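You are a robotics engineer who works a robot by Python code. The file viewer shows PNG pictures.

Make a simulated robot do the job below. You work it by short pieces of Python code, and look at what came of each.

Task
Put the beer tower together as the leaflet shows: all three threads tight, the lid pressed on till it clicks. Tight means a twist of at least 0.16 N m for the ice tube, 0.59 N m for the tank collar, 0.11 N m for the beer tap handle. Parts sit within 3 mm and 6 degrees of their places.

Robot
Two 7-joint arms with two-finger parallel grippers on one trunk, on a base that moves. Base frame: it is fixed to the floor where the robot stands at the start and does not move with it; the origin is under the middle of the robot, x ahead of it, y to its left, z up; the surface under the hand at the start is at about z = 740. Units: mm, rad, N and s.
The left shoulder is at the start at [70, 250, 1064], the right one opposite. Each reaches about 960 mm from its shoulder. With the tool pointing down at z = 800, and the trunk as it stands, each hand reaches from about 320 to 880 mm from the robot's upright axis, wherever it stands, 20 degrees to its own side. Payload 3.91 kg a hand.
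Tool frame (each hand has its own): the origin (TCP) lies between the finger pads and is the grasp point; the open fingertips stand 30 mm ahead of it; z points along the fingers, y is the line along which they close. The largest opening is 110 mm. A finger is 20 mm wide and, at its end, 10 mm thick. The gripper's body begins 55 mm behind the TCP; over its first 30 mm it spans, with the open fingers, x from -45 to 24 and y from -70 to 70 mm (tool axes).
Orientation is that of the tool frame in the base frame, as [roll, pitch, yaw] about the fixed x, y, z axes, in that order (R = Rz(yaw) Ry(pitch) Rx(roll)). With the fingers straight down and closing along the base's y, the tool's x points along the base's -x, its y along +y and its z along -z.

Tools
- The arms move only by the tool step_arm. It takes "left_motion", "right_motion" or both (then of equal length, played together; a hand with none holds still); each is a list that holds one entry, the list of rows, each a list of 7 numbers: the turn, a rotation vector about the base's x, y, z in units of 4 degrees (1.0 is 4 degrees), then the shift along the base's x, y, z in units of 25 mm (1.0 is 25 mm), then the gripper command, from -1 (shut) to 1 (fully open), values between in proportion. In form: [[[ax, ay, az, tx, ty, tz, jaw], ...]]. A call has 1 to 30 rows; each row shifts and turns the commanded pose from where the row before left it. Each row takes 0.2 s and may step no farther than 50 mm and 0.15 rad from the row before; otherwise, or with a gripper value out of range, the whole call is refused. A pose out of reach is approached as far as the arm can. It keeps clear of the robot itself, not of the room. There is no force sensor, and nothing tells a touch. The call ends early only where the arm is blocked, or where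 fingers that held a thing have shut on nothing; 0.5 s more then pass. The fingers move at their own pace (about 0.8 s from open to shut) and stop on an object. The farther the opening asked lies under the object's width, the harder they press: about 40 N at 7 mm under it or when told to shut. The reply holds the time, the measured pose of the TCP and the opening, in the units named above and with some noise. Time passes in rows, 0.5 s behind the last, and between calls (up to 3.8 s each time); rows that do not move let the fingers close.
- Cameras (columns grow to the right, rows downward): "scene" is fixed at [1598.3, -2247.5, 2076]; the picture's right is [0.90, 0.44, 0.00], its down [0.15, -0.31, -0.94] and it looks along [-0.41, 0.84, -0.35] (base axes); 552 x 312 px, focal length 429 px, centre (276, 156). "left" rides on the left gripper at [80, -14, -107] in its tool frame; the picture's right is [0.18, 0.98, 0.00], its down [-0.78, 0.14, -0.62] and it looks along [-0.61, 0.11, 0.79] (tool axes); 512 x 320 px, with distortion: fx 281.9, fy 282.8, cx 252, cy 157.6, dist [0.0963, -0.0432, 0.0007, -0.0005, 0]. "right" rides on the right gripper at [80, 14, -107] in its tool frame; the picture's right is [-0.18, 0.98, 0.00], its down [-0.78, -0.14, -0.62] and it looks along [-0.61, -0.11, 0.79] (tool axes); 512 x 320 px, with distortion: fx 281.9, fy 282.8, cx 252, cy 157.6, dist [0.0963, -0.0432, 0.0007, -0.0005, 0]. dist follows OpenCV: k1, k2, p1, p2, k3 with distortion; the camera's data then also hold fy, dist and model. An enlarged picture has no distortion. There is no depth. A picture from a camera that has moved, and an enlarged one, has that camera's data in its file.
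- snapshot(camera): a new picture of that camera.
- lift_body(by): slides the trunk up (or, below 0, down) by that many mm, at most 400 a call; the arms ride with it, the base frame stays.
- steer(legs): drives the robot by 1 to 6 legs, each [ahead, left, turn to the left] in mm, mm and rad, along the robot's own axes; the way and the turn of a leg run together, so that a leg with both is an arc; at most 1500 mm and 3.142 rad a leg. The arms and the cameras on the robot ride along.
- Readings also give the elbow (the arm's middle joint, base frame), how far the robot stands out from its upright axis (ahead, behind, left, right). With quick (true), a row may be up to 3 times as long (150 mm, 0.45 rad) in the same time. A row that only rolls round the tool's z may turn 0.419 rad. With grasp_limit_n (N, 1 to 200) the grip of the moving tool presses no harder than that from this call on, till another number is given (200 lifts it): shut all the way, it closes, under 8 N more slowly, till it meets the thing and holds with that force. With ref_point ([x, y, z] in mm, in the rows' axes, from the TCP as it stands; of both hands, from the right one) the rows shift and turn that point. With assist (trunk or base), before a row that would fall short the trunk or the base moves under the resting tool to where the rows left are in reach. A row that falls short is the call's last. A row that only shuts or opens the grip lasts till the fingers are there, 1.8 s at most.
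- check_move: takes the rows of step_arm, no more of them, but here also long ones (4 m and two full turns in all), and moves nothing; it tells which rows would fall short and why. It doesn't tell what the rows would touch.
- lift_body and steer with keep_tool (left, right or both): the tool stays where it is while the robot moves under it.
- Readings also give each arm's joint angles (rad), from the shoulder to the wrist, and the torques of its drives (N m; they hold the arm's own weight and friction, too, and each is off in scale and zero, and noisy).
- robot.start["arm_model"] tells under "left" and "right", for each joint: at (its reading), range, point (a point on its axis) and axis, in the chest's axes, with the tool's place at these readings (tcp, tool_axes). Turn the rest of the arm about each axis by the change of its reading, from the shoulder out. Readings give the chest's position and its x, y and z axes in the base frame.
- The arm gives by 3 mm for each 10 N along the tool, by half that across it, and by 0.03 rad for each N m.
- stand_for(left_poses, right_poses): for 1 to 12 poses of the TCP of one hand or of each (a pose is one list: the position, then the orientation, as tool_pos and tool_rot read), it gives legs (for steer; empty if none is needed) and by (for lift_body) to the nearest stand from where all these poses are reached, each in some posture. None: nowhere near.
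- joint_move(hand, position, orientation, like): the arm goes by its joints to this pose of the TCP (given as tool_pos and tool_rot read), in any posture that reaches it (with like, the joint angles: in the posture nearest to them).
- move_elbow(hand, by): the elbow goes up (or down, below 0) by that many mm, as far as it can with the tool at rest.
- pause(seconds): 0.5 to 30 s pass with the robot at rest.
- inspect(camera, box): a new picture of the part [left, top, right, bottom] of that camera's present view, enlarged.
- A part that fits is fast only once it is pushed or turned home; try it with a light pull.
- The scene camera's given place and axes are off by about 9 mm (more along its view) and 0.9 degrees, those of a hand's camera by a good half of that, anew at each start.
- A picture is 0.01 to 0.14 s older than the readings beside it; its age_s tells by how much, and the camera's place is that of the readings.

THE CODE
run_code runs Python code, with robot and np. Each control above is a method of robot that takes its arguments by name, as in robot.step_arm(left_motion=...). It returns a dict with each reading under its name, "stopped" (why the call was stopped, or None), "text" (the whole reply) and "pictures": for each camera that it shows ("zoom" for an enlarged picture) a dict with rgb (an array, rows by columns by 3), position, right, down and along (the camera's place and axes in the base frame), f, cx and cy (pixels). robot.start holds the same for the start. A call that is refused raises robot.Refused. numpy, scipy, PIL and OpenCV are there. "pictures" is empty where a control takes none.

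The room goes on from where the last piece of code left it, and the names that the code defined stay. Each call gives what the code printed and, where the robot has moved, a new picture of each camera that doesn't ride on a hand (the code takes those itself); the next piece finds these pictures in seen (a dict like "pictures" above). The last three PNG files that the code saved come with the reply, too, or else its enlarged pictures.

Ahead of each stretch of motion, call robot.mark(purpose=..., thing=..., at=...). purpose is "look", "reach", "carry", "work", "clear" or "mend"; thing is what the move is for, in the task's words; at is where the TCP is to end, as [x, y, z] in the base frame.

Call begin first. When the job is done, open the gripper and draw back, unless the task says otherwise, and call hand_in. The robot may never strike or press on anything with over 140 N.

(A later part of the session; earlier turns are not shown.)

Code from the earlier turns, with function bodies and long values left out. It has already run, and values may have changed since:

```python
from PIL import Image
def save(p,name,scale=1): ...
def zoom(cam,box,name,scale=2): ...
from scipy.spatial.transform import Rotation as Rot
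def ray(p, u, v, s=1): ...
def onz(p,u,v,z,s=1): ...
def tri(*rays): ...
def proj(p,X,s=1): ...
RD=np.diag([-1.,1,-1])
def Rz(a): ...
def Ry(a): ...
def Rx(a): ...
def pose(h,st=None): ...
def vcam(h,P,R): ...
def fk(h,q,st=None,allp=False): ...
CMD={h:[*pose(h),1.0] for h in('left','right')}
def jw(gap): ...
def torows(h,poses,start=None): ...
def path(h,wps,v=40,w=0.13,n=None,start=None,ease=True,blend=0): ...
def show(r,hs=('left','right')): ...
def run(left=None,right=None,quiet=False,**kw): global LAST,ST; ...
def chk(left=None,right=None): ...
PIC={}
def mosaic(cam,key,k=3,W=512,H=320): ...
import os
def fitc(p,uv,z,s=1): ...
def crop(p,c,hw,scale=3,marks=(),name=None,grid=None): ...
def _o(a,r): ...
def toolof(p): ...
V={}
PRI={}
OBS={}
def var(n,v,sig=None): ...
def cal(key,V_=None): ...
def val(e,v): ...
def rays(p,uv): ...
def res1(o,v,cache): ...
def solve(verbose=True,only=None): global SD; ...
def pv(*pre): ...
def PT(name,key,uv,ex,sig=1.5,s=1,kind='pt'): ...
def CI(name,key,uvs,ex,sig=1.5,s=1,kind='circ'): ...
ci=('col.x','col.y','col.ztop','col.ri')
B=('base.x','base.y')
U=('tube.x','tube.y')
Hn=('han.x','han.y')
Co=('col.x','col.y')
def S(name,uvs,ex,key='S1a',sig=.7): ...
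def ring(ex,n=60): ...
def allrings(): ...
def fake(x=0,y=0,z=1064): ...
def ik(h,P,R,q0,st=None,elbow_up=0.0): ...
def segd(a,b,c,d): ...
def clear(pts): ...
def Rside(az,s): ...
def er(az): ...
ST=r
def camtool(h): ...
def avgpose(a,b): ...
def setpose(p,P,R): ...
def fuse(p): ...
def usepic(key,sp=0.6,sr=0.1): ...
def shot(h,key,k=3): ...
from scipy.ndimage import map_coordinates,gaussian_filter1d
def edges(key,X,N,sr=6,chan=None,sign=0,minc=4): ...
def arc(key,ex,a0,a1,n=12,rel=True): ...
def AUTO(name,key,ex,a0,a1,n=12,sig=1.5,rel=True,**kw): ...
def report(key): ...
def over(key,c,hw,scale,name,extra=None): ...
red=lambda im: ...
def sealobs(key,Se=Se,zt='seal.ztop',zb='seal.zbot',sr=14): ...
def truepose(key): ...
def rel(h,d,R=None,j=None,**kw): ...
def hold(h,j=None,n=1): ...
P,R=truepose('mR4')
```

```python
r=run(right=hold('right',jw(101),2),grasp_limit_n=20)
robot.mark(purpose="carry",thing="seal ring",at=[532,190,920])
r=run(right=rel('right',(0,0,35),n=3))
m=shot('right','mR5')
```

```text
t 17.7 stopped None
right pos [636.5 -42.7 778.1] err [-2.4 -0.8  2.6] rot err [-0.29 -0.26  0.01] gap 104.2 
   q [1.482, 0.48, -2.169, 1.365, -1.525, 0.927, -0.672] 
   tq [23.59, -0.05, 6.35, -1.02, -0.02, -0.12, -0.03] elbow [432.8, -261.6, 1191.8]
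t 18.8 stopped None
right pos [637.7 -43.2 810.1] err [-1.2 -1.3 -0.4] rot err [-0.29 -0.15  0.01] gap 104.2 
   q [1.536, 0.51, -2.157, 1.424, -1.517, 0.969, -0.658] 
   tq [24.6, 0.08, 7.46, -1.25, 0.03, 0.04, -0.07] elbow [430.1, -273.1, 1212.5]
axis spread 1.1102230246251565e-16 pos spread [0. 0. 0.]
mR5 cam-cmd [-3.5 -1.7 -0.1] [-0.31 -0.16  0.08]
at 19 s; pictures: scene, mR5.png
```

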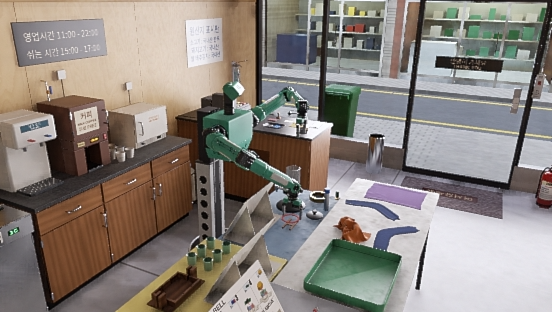

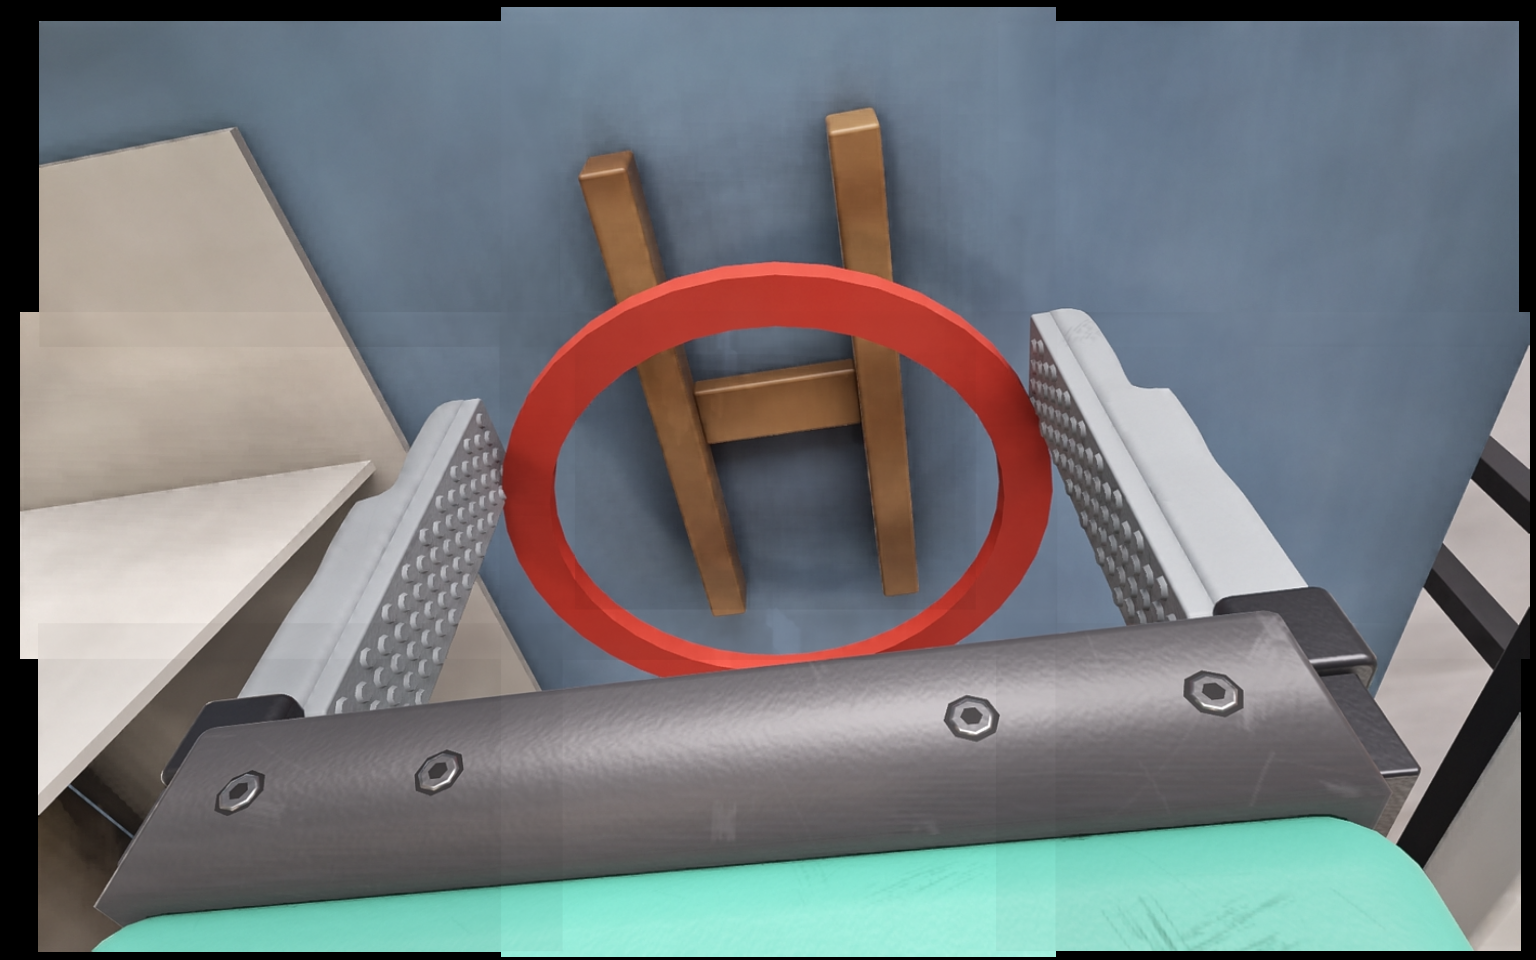

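```python
CMD['right'][0]=CMD['right'][0]+[-2,-1.1,1.0]
R=Rz(-45)@RD;Pt=np.array([V['base.x'],V['base.y'],930])-R@np.array([-26.2,0,26.5])
robot.mark(purpose="carry",thing="seal ring",at=[514,182,919])
r=run(right=path('right',[((632,10,915),None,None),((612,105,975),Rz(-78)@RD,None),(Pt+[0,0,14],R,None),(Pt,R,None)],v=32,blend=1))
m=shot('right','mR6')
```

```text
t 22.0 stopped None
right pos [512.4 181.3 956.9] err [-1.2 -0.8  0.4] rot err [ 0.02 -0.19 -0.01] gap 104.2 
   q [1.74, 0.215, -1.991, 1.763, -1.48, 1.162, -0.853] 
   tq [23.42, 0.7, 8.35, -0.76, 0.01, -0.08, 0.03] elbow [459.9, -158.3, 1294.1]
axis spread 1.1102230246251565e-16 pos spread [0. 0. 0.]
mR6 cam-cmd [-1.5 -1.1  0.4] [ 0.08 -0.21 -0.11]
at 22 s; pictures: scene, mR6.png
```

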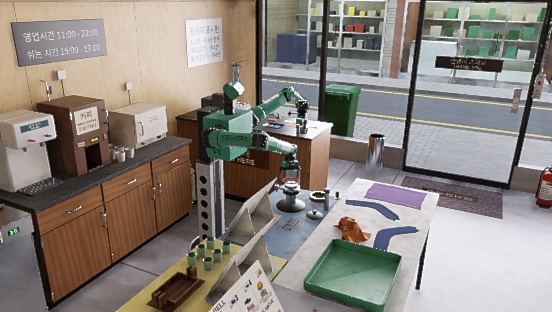

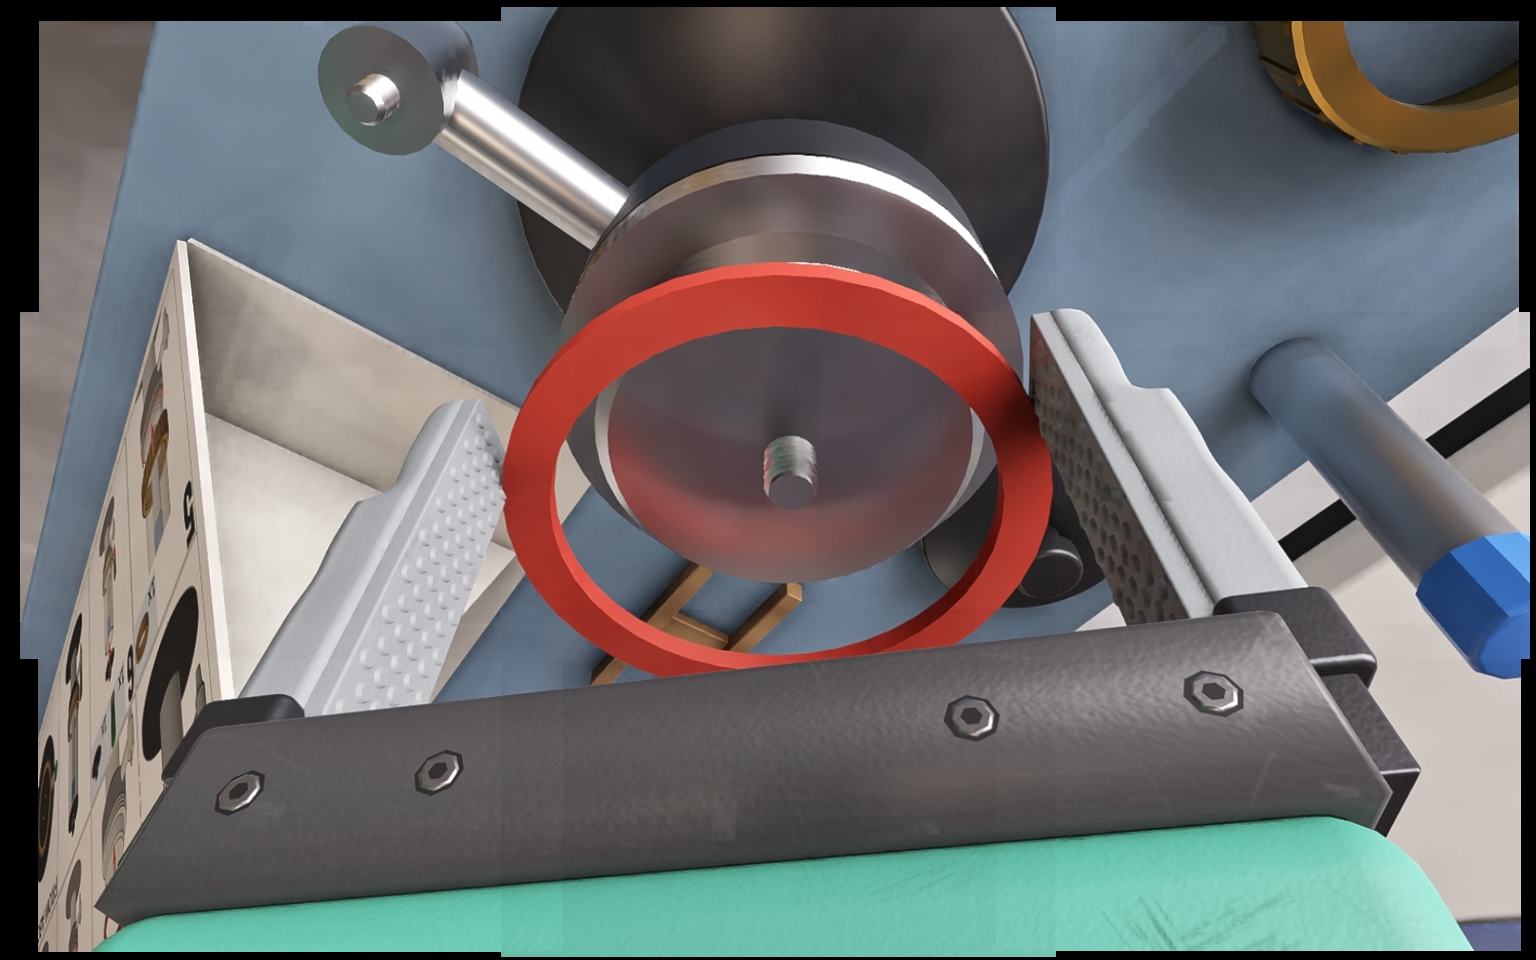

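```python
k='mR6'
PT('stud',k,(791,491),('base.x','base.y','base.zstud'));PT('tstud',k,(364,107),('tap.x','tap.y','tap.zstud'))
var('tap.r',13);Ta=('tap.x','tap.y')
CI('ttop',k,[(318,72),(365,26),(400,155),(444,112)],Ta+('tap.ztop','tap.r'))
CI('spt',k,[(608,425),(971,425),(640,525)],B+('base.zs','base.rs2'));CI('sh',k,[(800,174),(1023,365)],B+('base.zsh','base.rsh'))
CI('spb',k,[(795,231)],B+('base.zsh','base.rs'));CI('h0',k,[(795,118)],B+('base.zh0','base.rh'));CI('h1',k,[(795,154)],B+('base.zh1','base.rh'))
CI('tubeb',k,[(1250,378),(1300,337)],U+('table.z','tube.r'));CI('tubes',k,[(1400,559),(1490,497)],U+('tube.r',),kind='cyl')
CI('coli',k,[(1345,30),(1430,105)],ci);CI('colt',k,[(1440,153),(1305,25)],Co+('col.ztop','col.rt'))
PT('knob',k,(1052,574),('lid.x','lid.y','lid.zknob'),2)
solve(False)
AUTO('spt',k,B+('base.zs','base.rs2'),65,115,6,sr=4);AUTO('spt2',k,B+('base.zs','base.rs2'),-115,-65,6,sr=4);AUTO('spt3',k,B+('base.zs','base.rs2'),160,200,5,sr=4)
AUTO('sh',k,B+('base.zsh','base.rsh'),-30,30,8,sr=4);AUTO('spb',k,B+('base.zsh','base.rs'),-30,30,8,sr=4,minc=1.5);AUTO('h1',k,B+('base.zh1','base.rh'),-30,30,8,sr=4)
AUTO('ttop',k,Ta+('tap.ztop','tap.r'),60,300,10,sr=4);AUTO('plt',k,B+('base.zp','base.rp'),55,85,5,sr=5,sign=1);AUTO('plt2',k,B+('base.zp','base.rp'),-85,-75,3,sr=5,sign=1)
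for n,x in dict(x=531,y=162.5,z=930).items():var('h1.'+n,x)
zt=lambda v:v['h1.z']+v['seal.ztop']-v['seal.zbot']
sealobs(k,('h1.x','h1.y'),zt,'h1.z',sr=10)
solve(False);report(k);pv('right','table','h1','mR6','base','tap','tube','col','lid')
print(truepose(k)[0])
over(k,(700,350),(420,350),1.8,'o.png');
```

```text
{'stud': 0.4, 'tstud': 0.8, 'ttop': 0.2, 'spt': 0.2, 'sh': 0.3, 'spb': 0.3, 'h0': 0.7, 'h1': 0.2, 'tubeb': 1.8, 'tubes': 1.2, 'coli': 3.6, 'colt': 3.8, 'knob': 1.4, 'spt2': 0.2, 'spt3': 0.1, 'plt': 0.2, 'plt2': 0.2, 'sealo': 1.3, 'seali': 0.5, 'sealob': 1.0, 'sealib': 0.8}
right.t0=2.59(0.26) right.r0=-0.35(0.08) right.t1=-5.57(0.39) right.r1=0.17(0.08) right.t2=-7.39(0.87) right.r2=-0.33(0.07) right.f=-0.04(0.17)
table.z=739.77(1.14)
h1.x=529.68(0.48) h1.y=162.29(0.63) h1.z=930.41(1.01)
mR6.t0=-0.69(0.44) mR6.r0=-0.01(0.08) mR6.t1=-0.19(0.48) mR6.r1=-0.09(0.07) mR6.t2=-0.09(0.49) mR6.r2=0.06(0.08)
base.x=532.83(0.45) base.y=163.28(0.55) base.zstud=922.22(0.95) base.rp=99.26(0.31) base.zp=752.24(1.20) base.rc=33.59(0.57) base.rh=57.65(0.33) base.zh0=848.42(1.22) base.zh1=875.87(1.21) base.zsh=889.06(1.06) base.rs=45.44(0.29) base.rs2=41.93(0.16) base.zs=908.94(0.90) base.rsh=57.90(0.26)
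tap.x=421.25(0.53) tap.y=170.35(0.58) tap.zstud=883.75(1.01) tap.ztop=873.18(0.98) tap.r=12.95(0.14)
tube.x=765.42(0.80) tube.y=230.07(0.81) tube.ztop=896.03(1.33) tube.r=16.45(0.31) tube.rc=18.84(0.55) tube.zc=850.23(100.00)
col.x=661.70(0.81) col.y=364.51(0.85) col.ztop=771.08(1.23) col.ri=51.59(0.38) col.ro=66.19(0.80) col.rt=64.74(0.56)
lid.x=730.85(0.66) lid.y=102.02(0.71) lid.zknob=783.68(1.17) lid.r=55.17(0.34) lid.zr=752.75(1.54) lid.rk=15.69(0.55)
[511.413 180.782 956.857]
at 22 s; pictures: o.png
```

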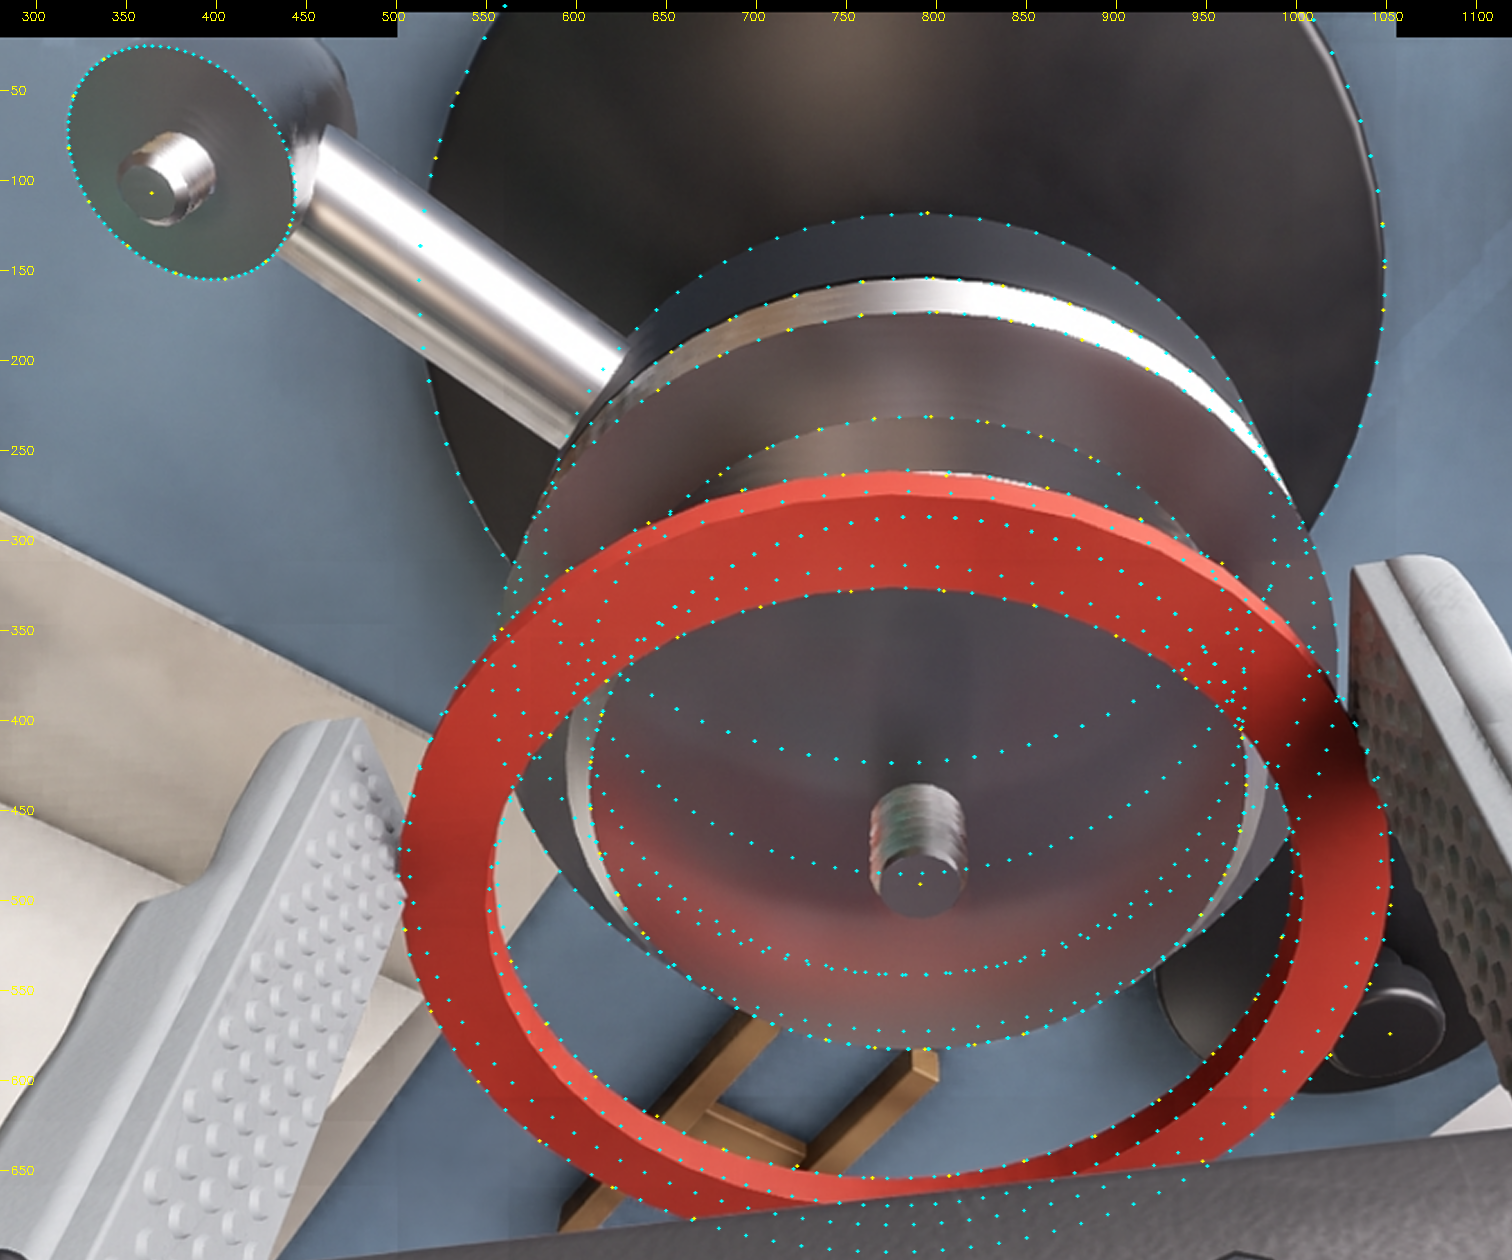

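```python
def loc(*keys,extra=()):
    pre=tuple(k+'.' for k in keys)+tuple(extra);solve(False,only=lambda n:n.startswith(pre))
r=run(right=path('right',[(CMD['right'][0]+[3.3,1.0,-12],None,None),(CMD['right'][0]+[3.3,1.0,-21],None,None)],n=3))
k='mR7';m=shot('right',k);os.remove(k+'.png');usepic(k)
def baseobs(k,sr=8):
    AUTO('sh',k,B+('base.zsh','base.rsh'),-30,50,10,sr=sr);AUTO('h1',k,B+('base.zh1','base.rh'),-25,30,8,sr=sr);AUTO('ttop',k,Ta+('tap.ztop','tap.r'),60,300,10,sr=sr)
    AUTO('plt',k,B+('base.zp','base.rp'),55,85,5,sr=sr,sign=1)
baseobs(k)
for n,x in dict(x=532.8,y=163.3,z=909.5).items():var('h2.'+n,x)
sealobs(k,('h2.x','h2.y'),lambda v:v['h2.z']+v['seal.ztop']-v['seal.zbot'],'h2.z',sr=10)
loc(k,'h2');report(k);pv('h2',k);print(V['base.x'],V['base.y'],truepose(k)[0])
crop(m,(700,350),(420,350),1.8,[(o[2],(255,255,0)) for o in OBS.values() if o[1]==k],'o.png');
```

```text
t 23.0 stopped None
right pos [516.3 182.9 936.3] err [-0.6 -0.2  0.8] rot err [-0.02 -0.23 -0.24] gap 104.2 
   q [1.716, 0.194, -2.021, 1.73, -1.494, 1.133, -0.862] 
   tq [23.09, 0.13, 8.39, -0.92, -0.07, -0.03, -0.04] elbow [464.9, -151.8, 1284.7]
axis spread 1.1102230246251565e-16 pos spread [0. 0. 0.]
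mR7 cam-cmd [-0.9  0.7  1.9] [-0.09 -0.22 -0.16]
{'sh': 1.0, 'h1': 0.2, 'ttop': 1.7, 'plt': 4.4, 'sealo': 3.8, 'seali': 3.3, 'sealob': 4.8, 'sealib': 0.6}
h2.x=534.64(0.17) h2.y=164.62(0.26) h2.z=909.88(0.44)
mR7.t0=0.39(0.29) mR7.r0=0.05(0.08) mR7.t1=-0.16(0.27) mR7.r1=-0.02(0.07) mR7.t2=0.17(0.35) mR7.r2=0.00(0.06)
532.8251129099499 163.27733730793688 [516.412 183.602 936.538]
at 23 s; pictures: scene, o.png
```

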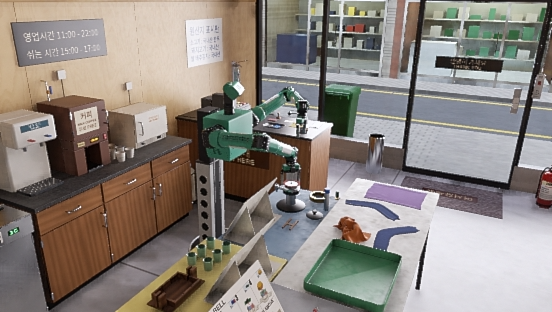

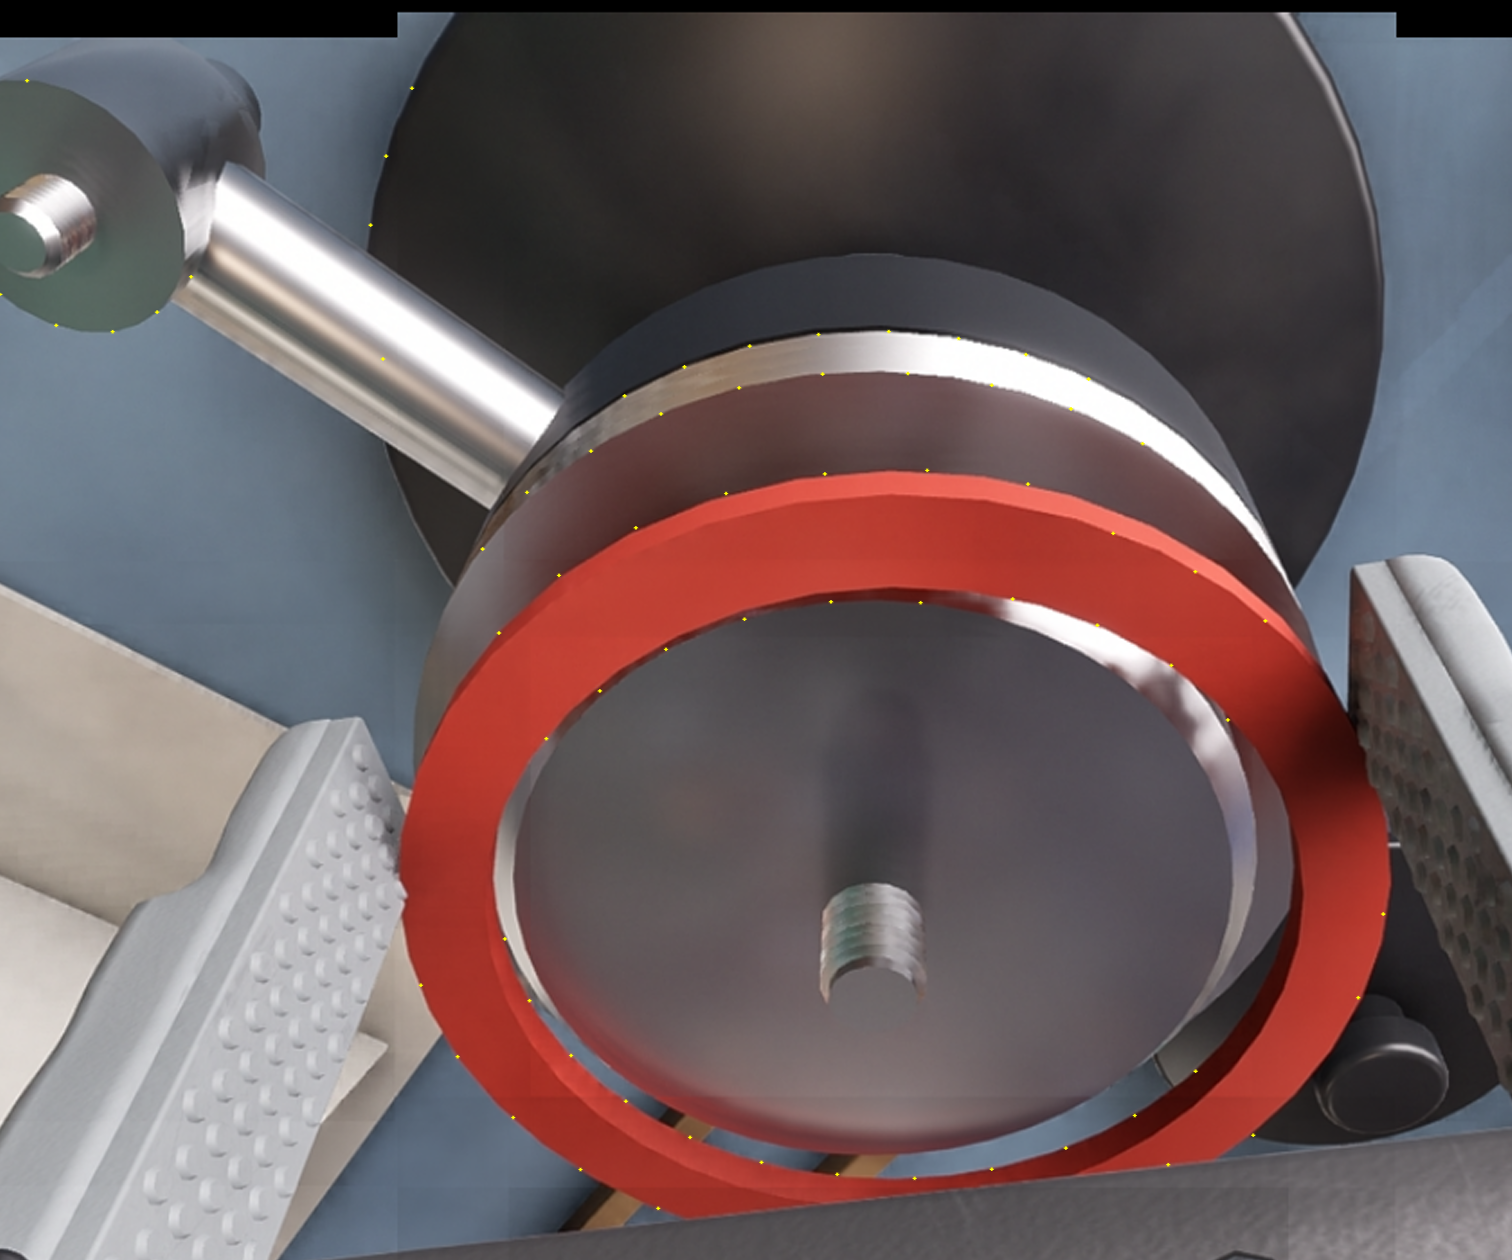

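```python
c=CMD['right'][0].copy();R=CMD['right'][1];j=CMD['right'][2]
r=run(right=[[c+[-1.7,-1.3,-1.5],R,j],[c+[-1.7,-1.3,-4],R,j],[c+[-1.7,-1.3,-7],R,j],[c+[-1.7,-1.3,-10],R,j]])
k='mR8';m=shot('right',k);os.remove(k+'.png');usepic(k)
baseobs(k,6);loc(k);report(k);P,R=truepose(k);print(P,'seal',P+R@[-26,0,26.5])
crop(m,(700,350),(420,350),1.5,[],'o.png');
```

```text
t 24.1 stopped None
right pos [514.7 181.6 925.6] err [-0.5 -0.2  0.1] rot err [ 0.23 -0.23 -0.18] gap 104.2 
   q [1.702, 0.199, -2.032, 1.735, -1.513, 1.119, -0.855] 
   tq [22.03, 1.45, 6.21, -0.47, -0.11, 0.42, 0.01] elbow [461.7, -151.5, 1276.2]
axis spread 2.220446049250313e-16 pos spread [0. 0. 0.]
mR8 cam-cmd [-0.4 -0.5  1.6] [ 0.17 -0.38 -0.19]
{'sh': 1.4, 'h1': 0.4, 'ttop': 0.3, 'plt': 0.7}
[514.448 181.183 926.724] seal [532.874 162.813 900.242]
at 24 s; pictures: scene, o.png
```

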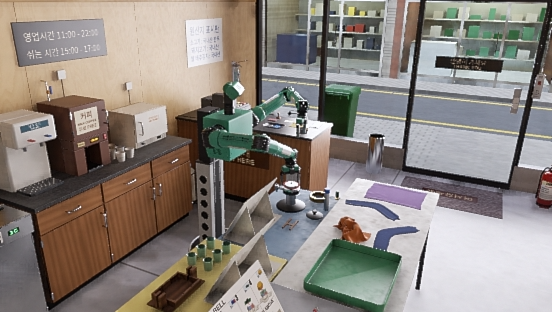

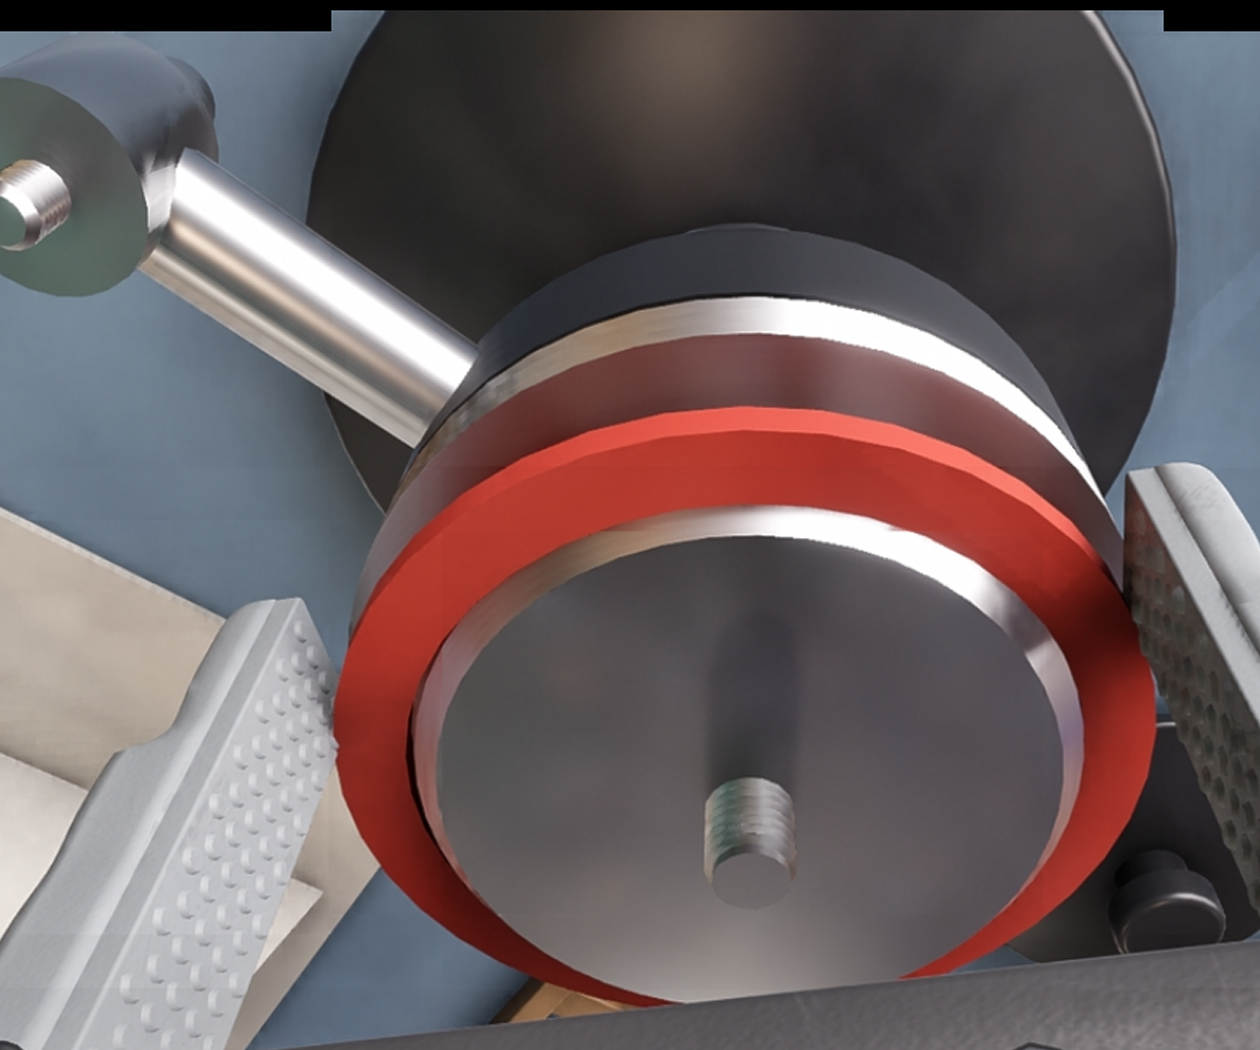

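```python
r=run(right=rel('right',(0.1,0.3,-7.8),n=2))
robot.mark(purpose="clear",thing="seal ring",at=[514,182,965])
r=run(right=hold('right',1,1))
k='mR9';m=shot('right',k);os.remove(k+'.png');usepic(k)
baseobs(k,6)
for n,x in dict(x=532.8,y=163.3,z=889).items():var('h3.'+n,x)
zt=lambda v:v['h3.z']+v['seal.ztop']-v['seal.zbot']
AUTO('sealob',k,('h3.x','h3.y','h3.z','seal.ro'),-45,45,12,sr=8);AUTO('sealo',k,('h3.x','h3.y',zt,'seal.ro'),80,110,5,sr=8);AUTO('sealo2',k,('h3.x','h3.y',zt,'seal.ro'),-110,-80,5,sr=8)
loc(k,'h3');report(k);pv('h3');print(truepose(k)[0])
crop(m,(700,350),(420,350),1.5,[(o[2],(255,255,0)) for o in OBS.values() if o[1]==k],'o.png');
```

```text
t 24.8 stopped None
right pos [513.4 180.5 920.5] err [-1.9 -1.6  2.8] rot err [-0.23 -0.1  -0.24] gap 104.6 
   q [1.691, 0.192, -2.037, 1.726, -1.52, 1.115, -0.853] 
   tq [20.53, 1.49, 5.46, -0.93, -0.57, -0.5, 0.09] elbow [465.1, -153.0, 1272.6]
t 25.4 stopped None
right pos [513.1 180.1 919. ] err [-2.2 -2.   1.3] rot err [ 0.19 -0.59 -0.12] gap 109.9 
   q [1.691, 0.194, -2.04, 1.733, -1.534, 1.108, -0.846] 
   tq [21.34, 0.99, 6.29, -0.77, -0.11, 0.09, 0.07] elbow [464.6, -151.8, 1272.9]
axis spread 5.551115123125783e-17 pos spread [0. 0. 0.]
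mR9 cam-cmd [-0.2  0.3  1.7] [ 0.29 -0.64 -0.1 ]
{'sh': 0.4, 'h1': 0.4, 'ttop': 0.2, 'plt': 0.3, 'sealob': 0.3, 'sealo': 0.4, 'sealo2': 2.9}
h3.x=532.38(0.15) h3.y=162.87(0.23) h3.z=889.57(0.42)
[514.141 180.862 919.381]
at 25 s; pictures: scene, o.png
```

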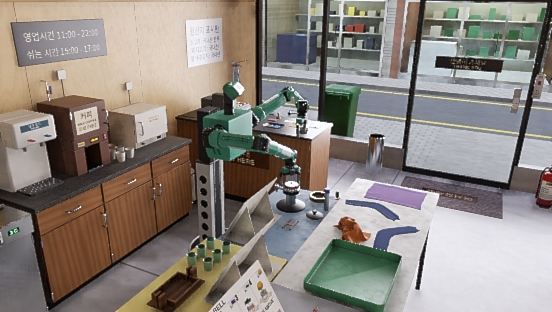

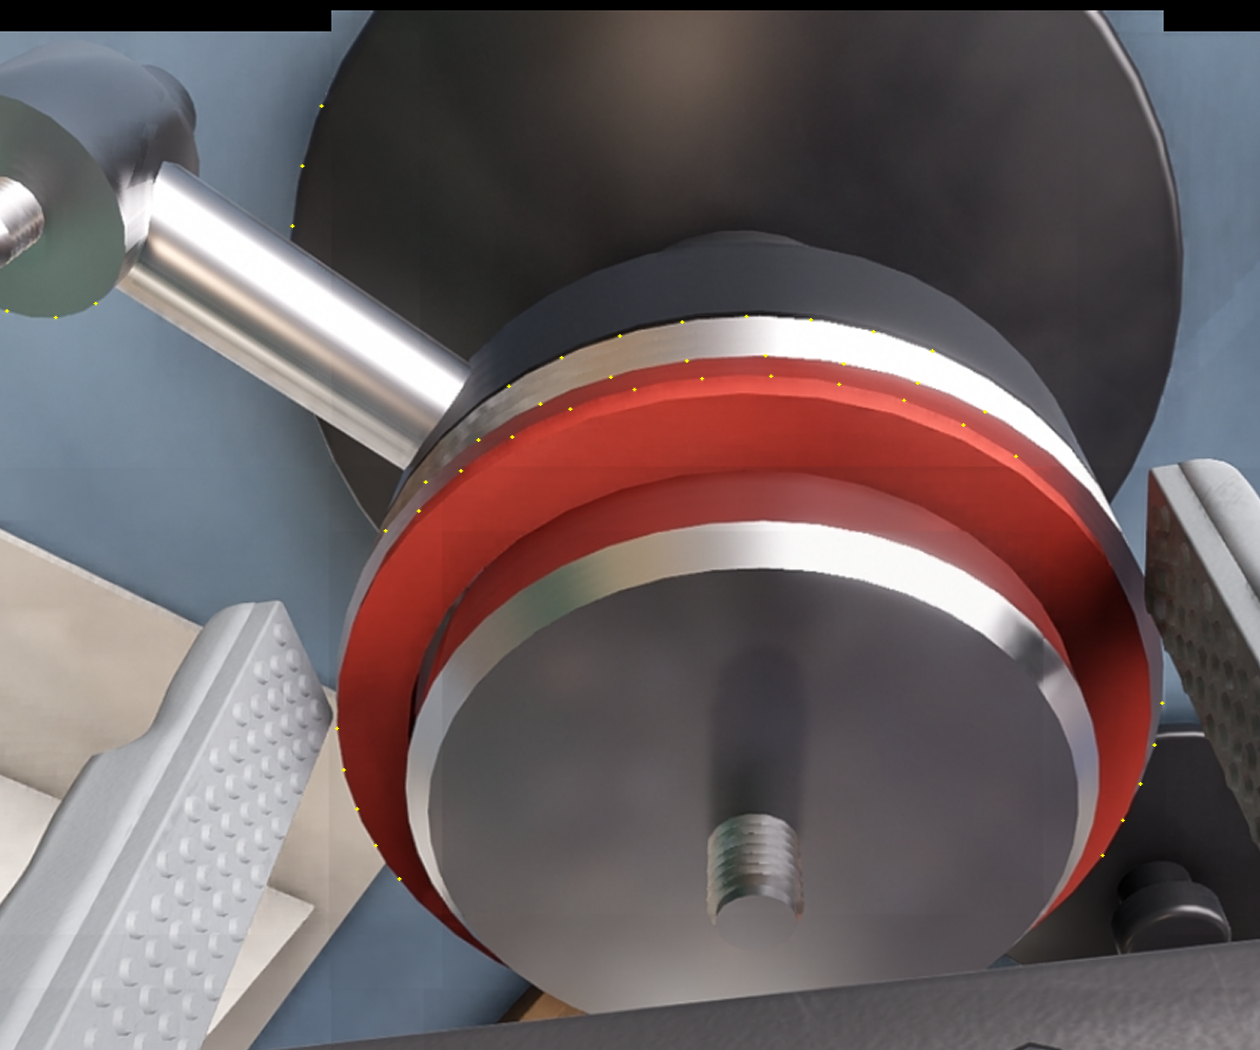

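```python
for n in [n for n in OBS if n.endswith(('@mR7','@mR8','@mR9'))]: OBS.pop(n)
for n in [n for n in V if n.startswith(('mR7','mR8','mR9','h2','h3'))]: V.pop(n)
R=Rz(-45)@RD;Pg=np.array([V['col.x'],V['col.y'],783])-58.5*er(45)
c=CMD['right'][0].copy()
pp=path('right',[(c+[0,0,50],None,1),(c+[45,65,55],None,jw(90)),(Pg+[0,0,150],None,jw(50)),(Pg+[0,0,45],R,jw(45))],v=32,blend=0.7)
r=chk(right=pp+path('right',[(Pg,R,jw(45))],start=pp[-1]))
if 'every row is in reach' in r['text']:
    robot.mark(purpose="reach",thing="tank collar",at=Pg.round().tolist())
    r=run(right=pp,grasp_limit_n=200)
    k='mR10';m=shot('right',k)
```

```text
every row is in reach
t 29.3 stopped None
right pos [618.7 320.7 830.6] err [-1.6 -2.4  2.6] rot err [-0.02 -0.63 -0.24] gap 43.8 
   q [1.412, -0.236, -2.009, 0.881, -1.443, 1.157, -1.223] 
   tq [25.11, -2.27, 6.01, -1.32, -0.05, -0.1, 0.0] elbow [447.8, 19.1, 1169.8]
axis spread 1.1102230246251565e-16 pos spread [0. 0. 0.]
mR10 cam-cmd [-0.6 -3.   2.9] [-0.02 -0.57 -0.13]
at 29 s; pictures: scene, mR10.png
```

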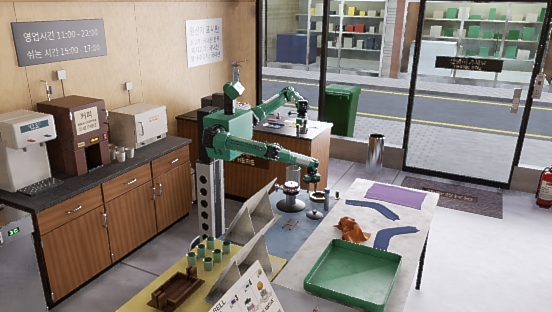

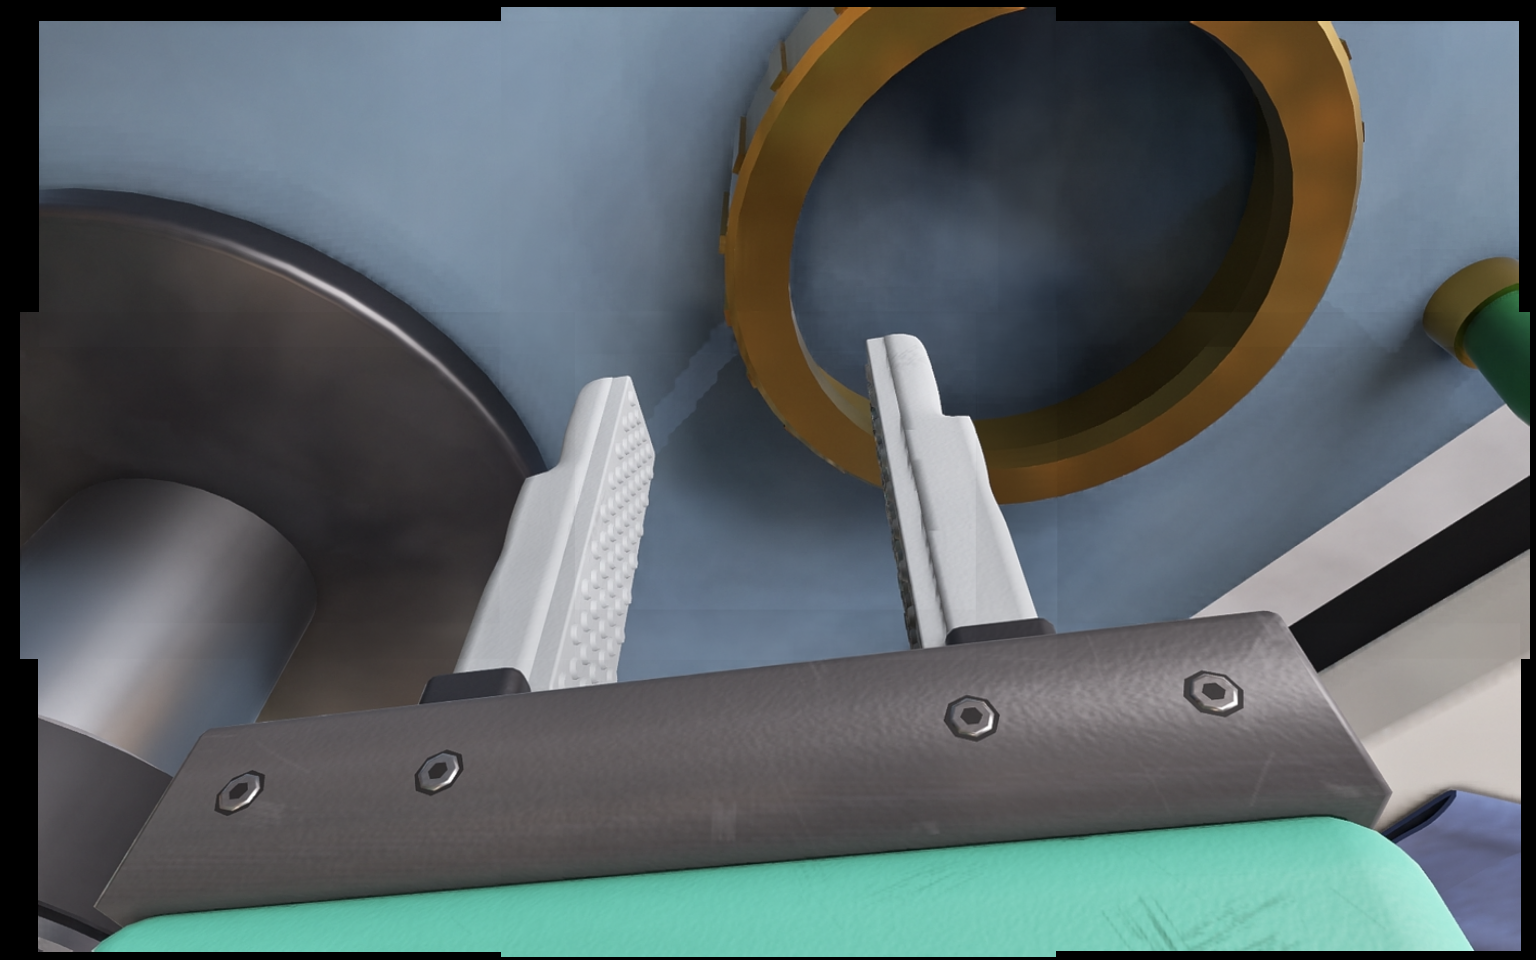

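```python
k='mR10';usepic(k)
gold=lambda im:255*(im[...,0]-im[...,2])/(im.sum(-1)+10)
CI('coli',k,[(790,285),(1293,190),(1230,45),(900,72),(1025,467),(825,395)],ci)
CI('colt',k,[(736,260),(1357,150),(1010,504),(860,10)],Co+('col.ztop','col.rt'))
CI('plb',k,[(90,188),(400,298),(547,470)],B+('table.z','base.rp'))
CI('hanb',k,[(1423,318),(1500,257)],Hn+('table.z','han.rf'))
solve(False)
AUTO('coli',k,ci,0,345,24,sr=4);AUTO('colt',k,Co+('col.ztop','col.rt'),0,345,24,sr=3)
var('col.rw',59);CI('colw',k,[(1257,150),(1185,312),(1000,418),(1245,70)],Co+('table.z','col.rw'))
var('col.zl',763);CI('coll',k,[(1272,180),(1200,347),(1020,447)],Co+('col.zl','col.ri'))
solve(False);report(k);pv('right','table','col','han',k);P,R=truepose(k);print(P)
im=over(k,(1040,260),(350,260),2,None);Image.fromarray((255*(im/255.)**0.6).astype(np.uint8)).save('o.png')
```

```text
{'coli': 0.2, 'colt': 0.9, 'plb': 0.3, 'hanb': 0.3, 'colw': 1.2, 'coll': 1.1}
right.t0=2.59(0.25) right.r0=-0.35(0.08) right.t1=-5.57(0.38) right.r1=0.18(0.07) right.t2=-7.34(0.86) right.r2=-0.35(0.07) right.f=-0.05(0.16)
table.z=740.00(0.98)
col.x=661.42(0.63) col.y=364.08(0.60) col.ztop=771.41(0.98) col.ri=52.03(0.20) col.ro=66.02(0.71) col.rt=63.89(0.26) col.rw=58.66(0.35) col.zl=762.73(1.09)
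han.x=778.35(0.82) han.y=418.88(0.79) han.ztop=805.09(1.21) han.r=13.97(0.58) han.rf=12.14(0.40)
mR10.t0=0.15(0.46) mR10.r0=-0.00(0.09) mR10.t1=0.07(0.48) mR10.r1=-0.01(0.08) mR10.t2=0.27(0.50) mR10.r2=-0.04(0.08)
[619.483 320.328 830.589]
at 29 s; pictures: o.png
```

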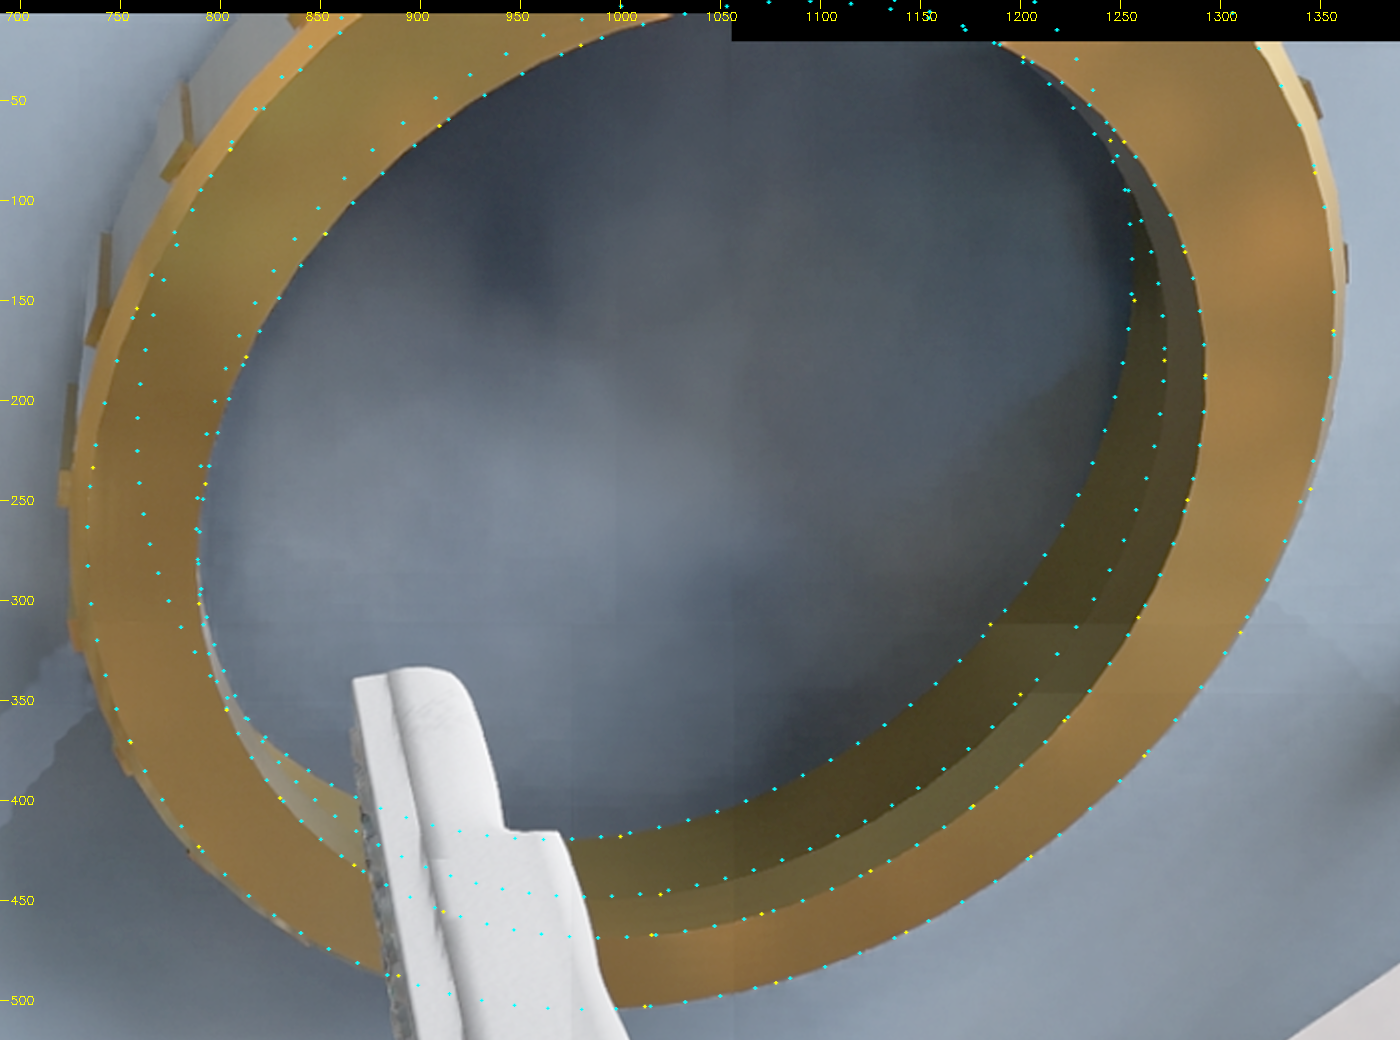

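```python
def rebase(h,P,R=None):
    CMD[h][0]=np.array(P,float)
    if R is not None: CMD[h][1]=R
rebase('right',P,Rot.from_rotvec([0,-.4,-.15],degrees=True).as_matrix()@Rz(-45)@RD)
Pg=np.array([V['col.x'],V['col.y'],782])-58.2*er(45)
pp=path('right',[(Pg,Rz(-45)@RD,jw(36))],n=4)
r=run(right=pp);print(clear(fk('right',ST['right_joint angles'],allp=True)[2]))
r=run(right=hold('right',-1,1))
robot.mark(purpose="carry",thing="tank collar",at=[330,30,1120])
r=run(right=rel('right',(0,0,45),n=3))
k='mR11';m=shot('right',k)
```

```text
t 30.7 stopped None
right pos [621.2 323.9 781. ] err [ 0.9  1.  -1. ] rot err [0.02 0.39 0.16] gap 34.9 
   q [1.306, -0.293, -2.026, 0.719, -1.454, 1.133, -1.311] 
   tq [24.92, -3.45, 4.88, -0.91, -0.01, -0.05, 0.03] elbow [431.4, 40.4, 1130.8]
{'leaf': 131, 'tower': 17}
t 31.3 stopped None
right pos [621.1 324.3 780.8] err [ 0.8  1.4 -1.2] rot err [-0.15  0.15  0.1 ] gap 14.9 
   q [1.306, -0.293, -2.028, 0.721, -1.456, 1.131, -1.307] 
   tq [23.79, -4.25, 4.74, -0.56, 0.09, -0.18, 0.03] elbow [431.4, 40.4, 1130.8]
STOP time: 32.5
left_tool_pos: [465.7, 462.7, 1189.9]
left_tool_rot: [-3.139, -0.003, -3.138]
left_finger_gap: 110.4
left_joint angles: [2.372, 1.045, -2.11, 2.087, 1.981, -1.545, 0.93]
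left_joint torques: [15.3, -8.59, 8.35, -4.02, 0.06, -0.02, -0.05]
left_elbow: [224.2, 746.5, 1384.1]
right_tool_pos: [621.2, 326.1, 824.8]
right_tool_rot: [-3.14, -0.002, 2.358]
right_finger_gap: 0.0
right_joint angles: [1.388, -0.262, -1.997, 0.819, -1.44, 1.171, -1.264]
right_joint torques: [25.1, -2.59, 5.38, -1.15, -0.12, -0.14, 0.01]
right_elbow: [445.7, 27.4, 1160.5]
right joints allow a turn about the tool's z of: [4.363, -1.571]
trunk travel left (down, up): [-671.0, 269.0]
robot x, y, heading: [2.5, 156.3, 0.003]
stands out: [679.0, 290.0, 672.0, 320.0]
chest position: [4.6, 159.4, 1235.5]
chest axes: [[1.0, 0.0029, -0.0039], [-0.0029, 1.0, -0.0022], [0.0039, 0.0022, 1.0]]
stopped in row 3 (right hand): the held thing left the tool; the commanded pose is now the measured one
t 32.5 stopped stopped in row 3 (right hand): the held thing left the tool; the commanded pose is now the measured one
right pos [621.2 326.1 824.8] err [ 0.9  3.2 -2.2] rot err [0.02 0.15 0.1 ] gap 0.0 
   q [1.388, -0.262, -1.997, 0.819, -1.44, 1.171, -1.264] 
   tq [25.1, -2.59, 5.38, -1.15, -0.12, -0.14, 0.01] elbow [445.7, 27.4, 1160.5]
axis spread 1.1102230246251565e-16 pos spread [0. 0. 0.]
mR11 cam-cmd [ 2.4  4.  -3. ] [-0.01  0.21  0.1 ]
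at 32 s; pictures: scene, mR11.png
```

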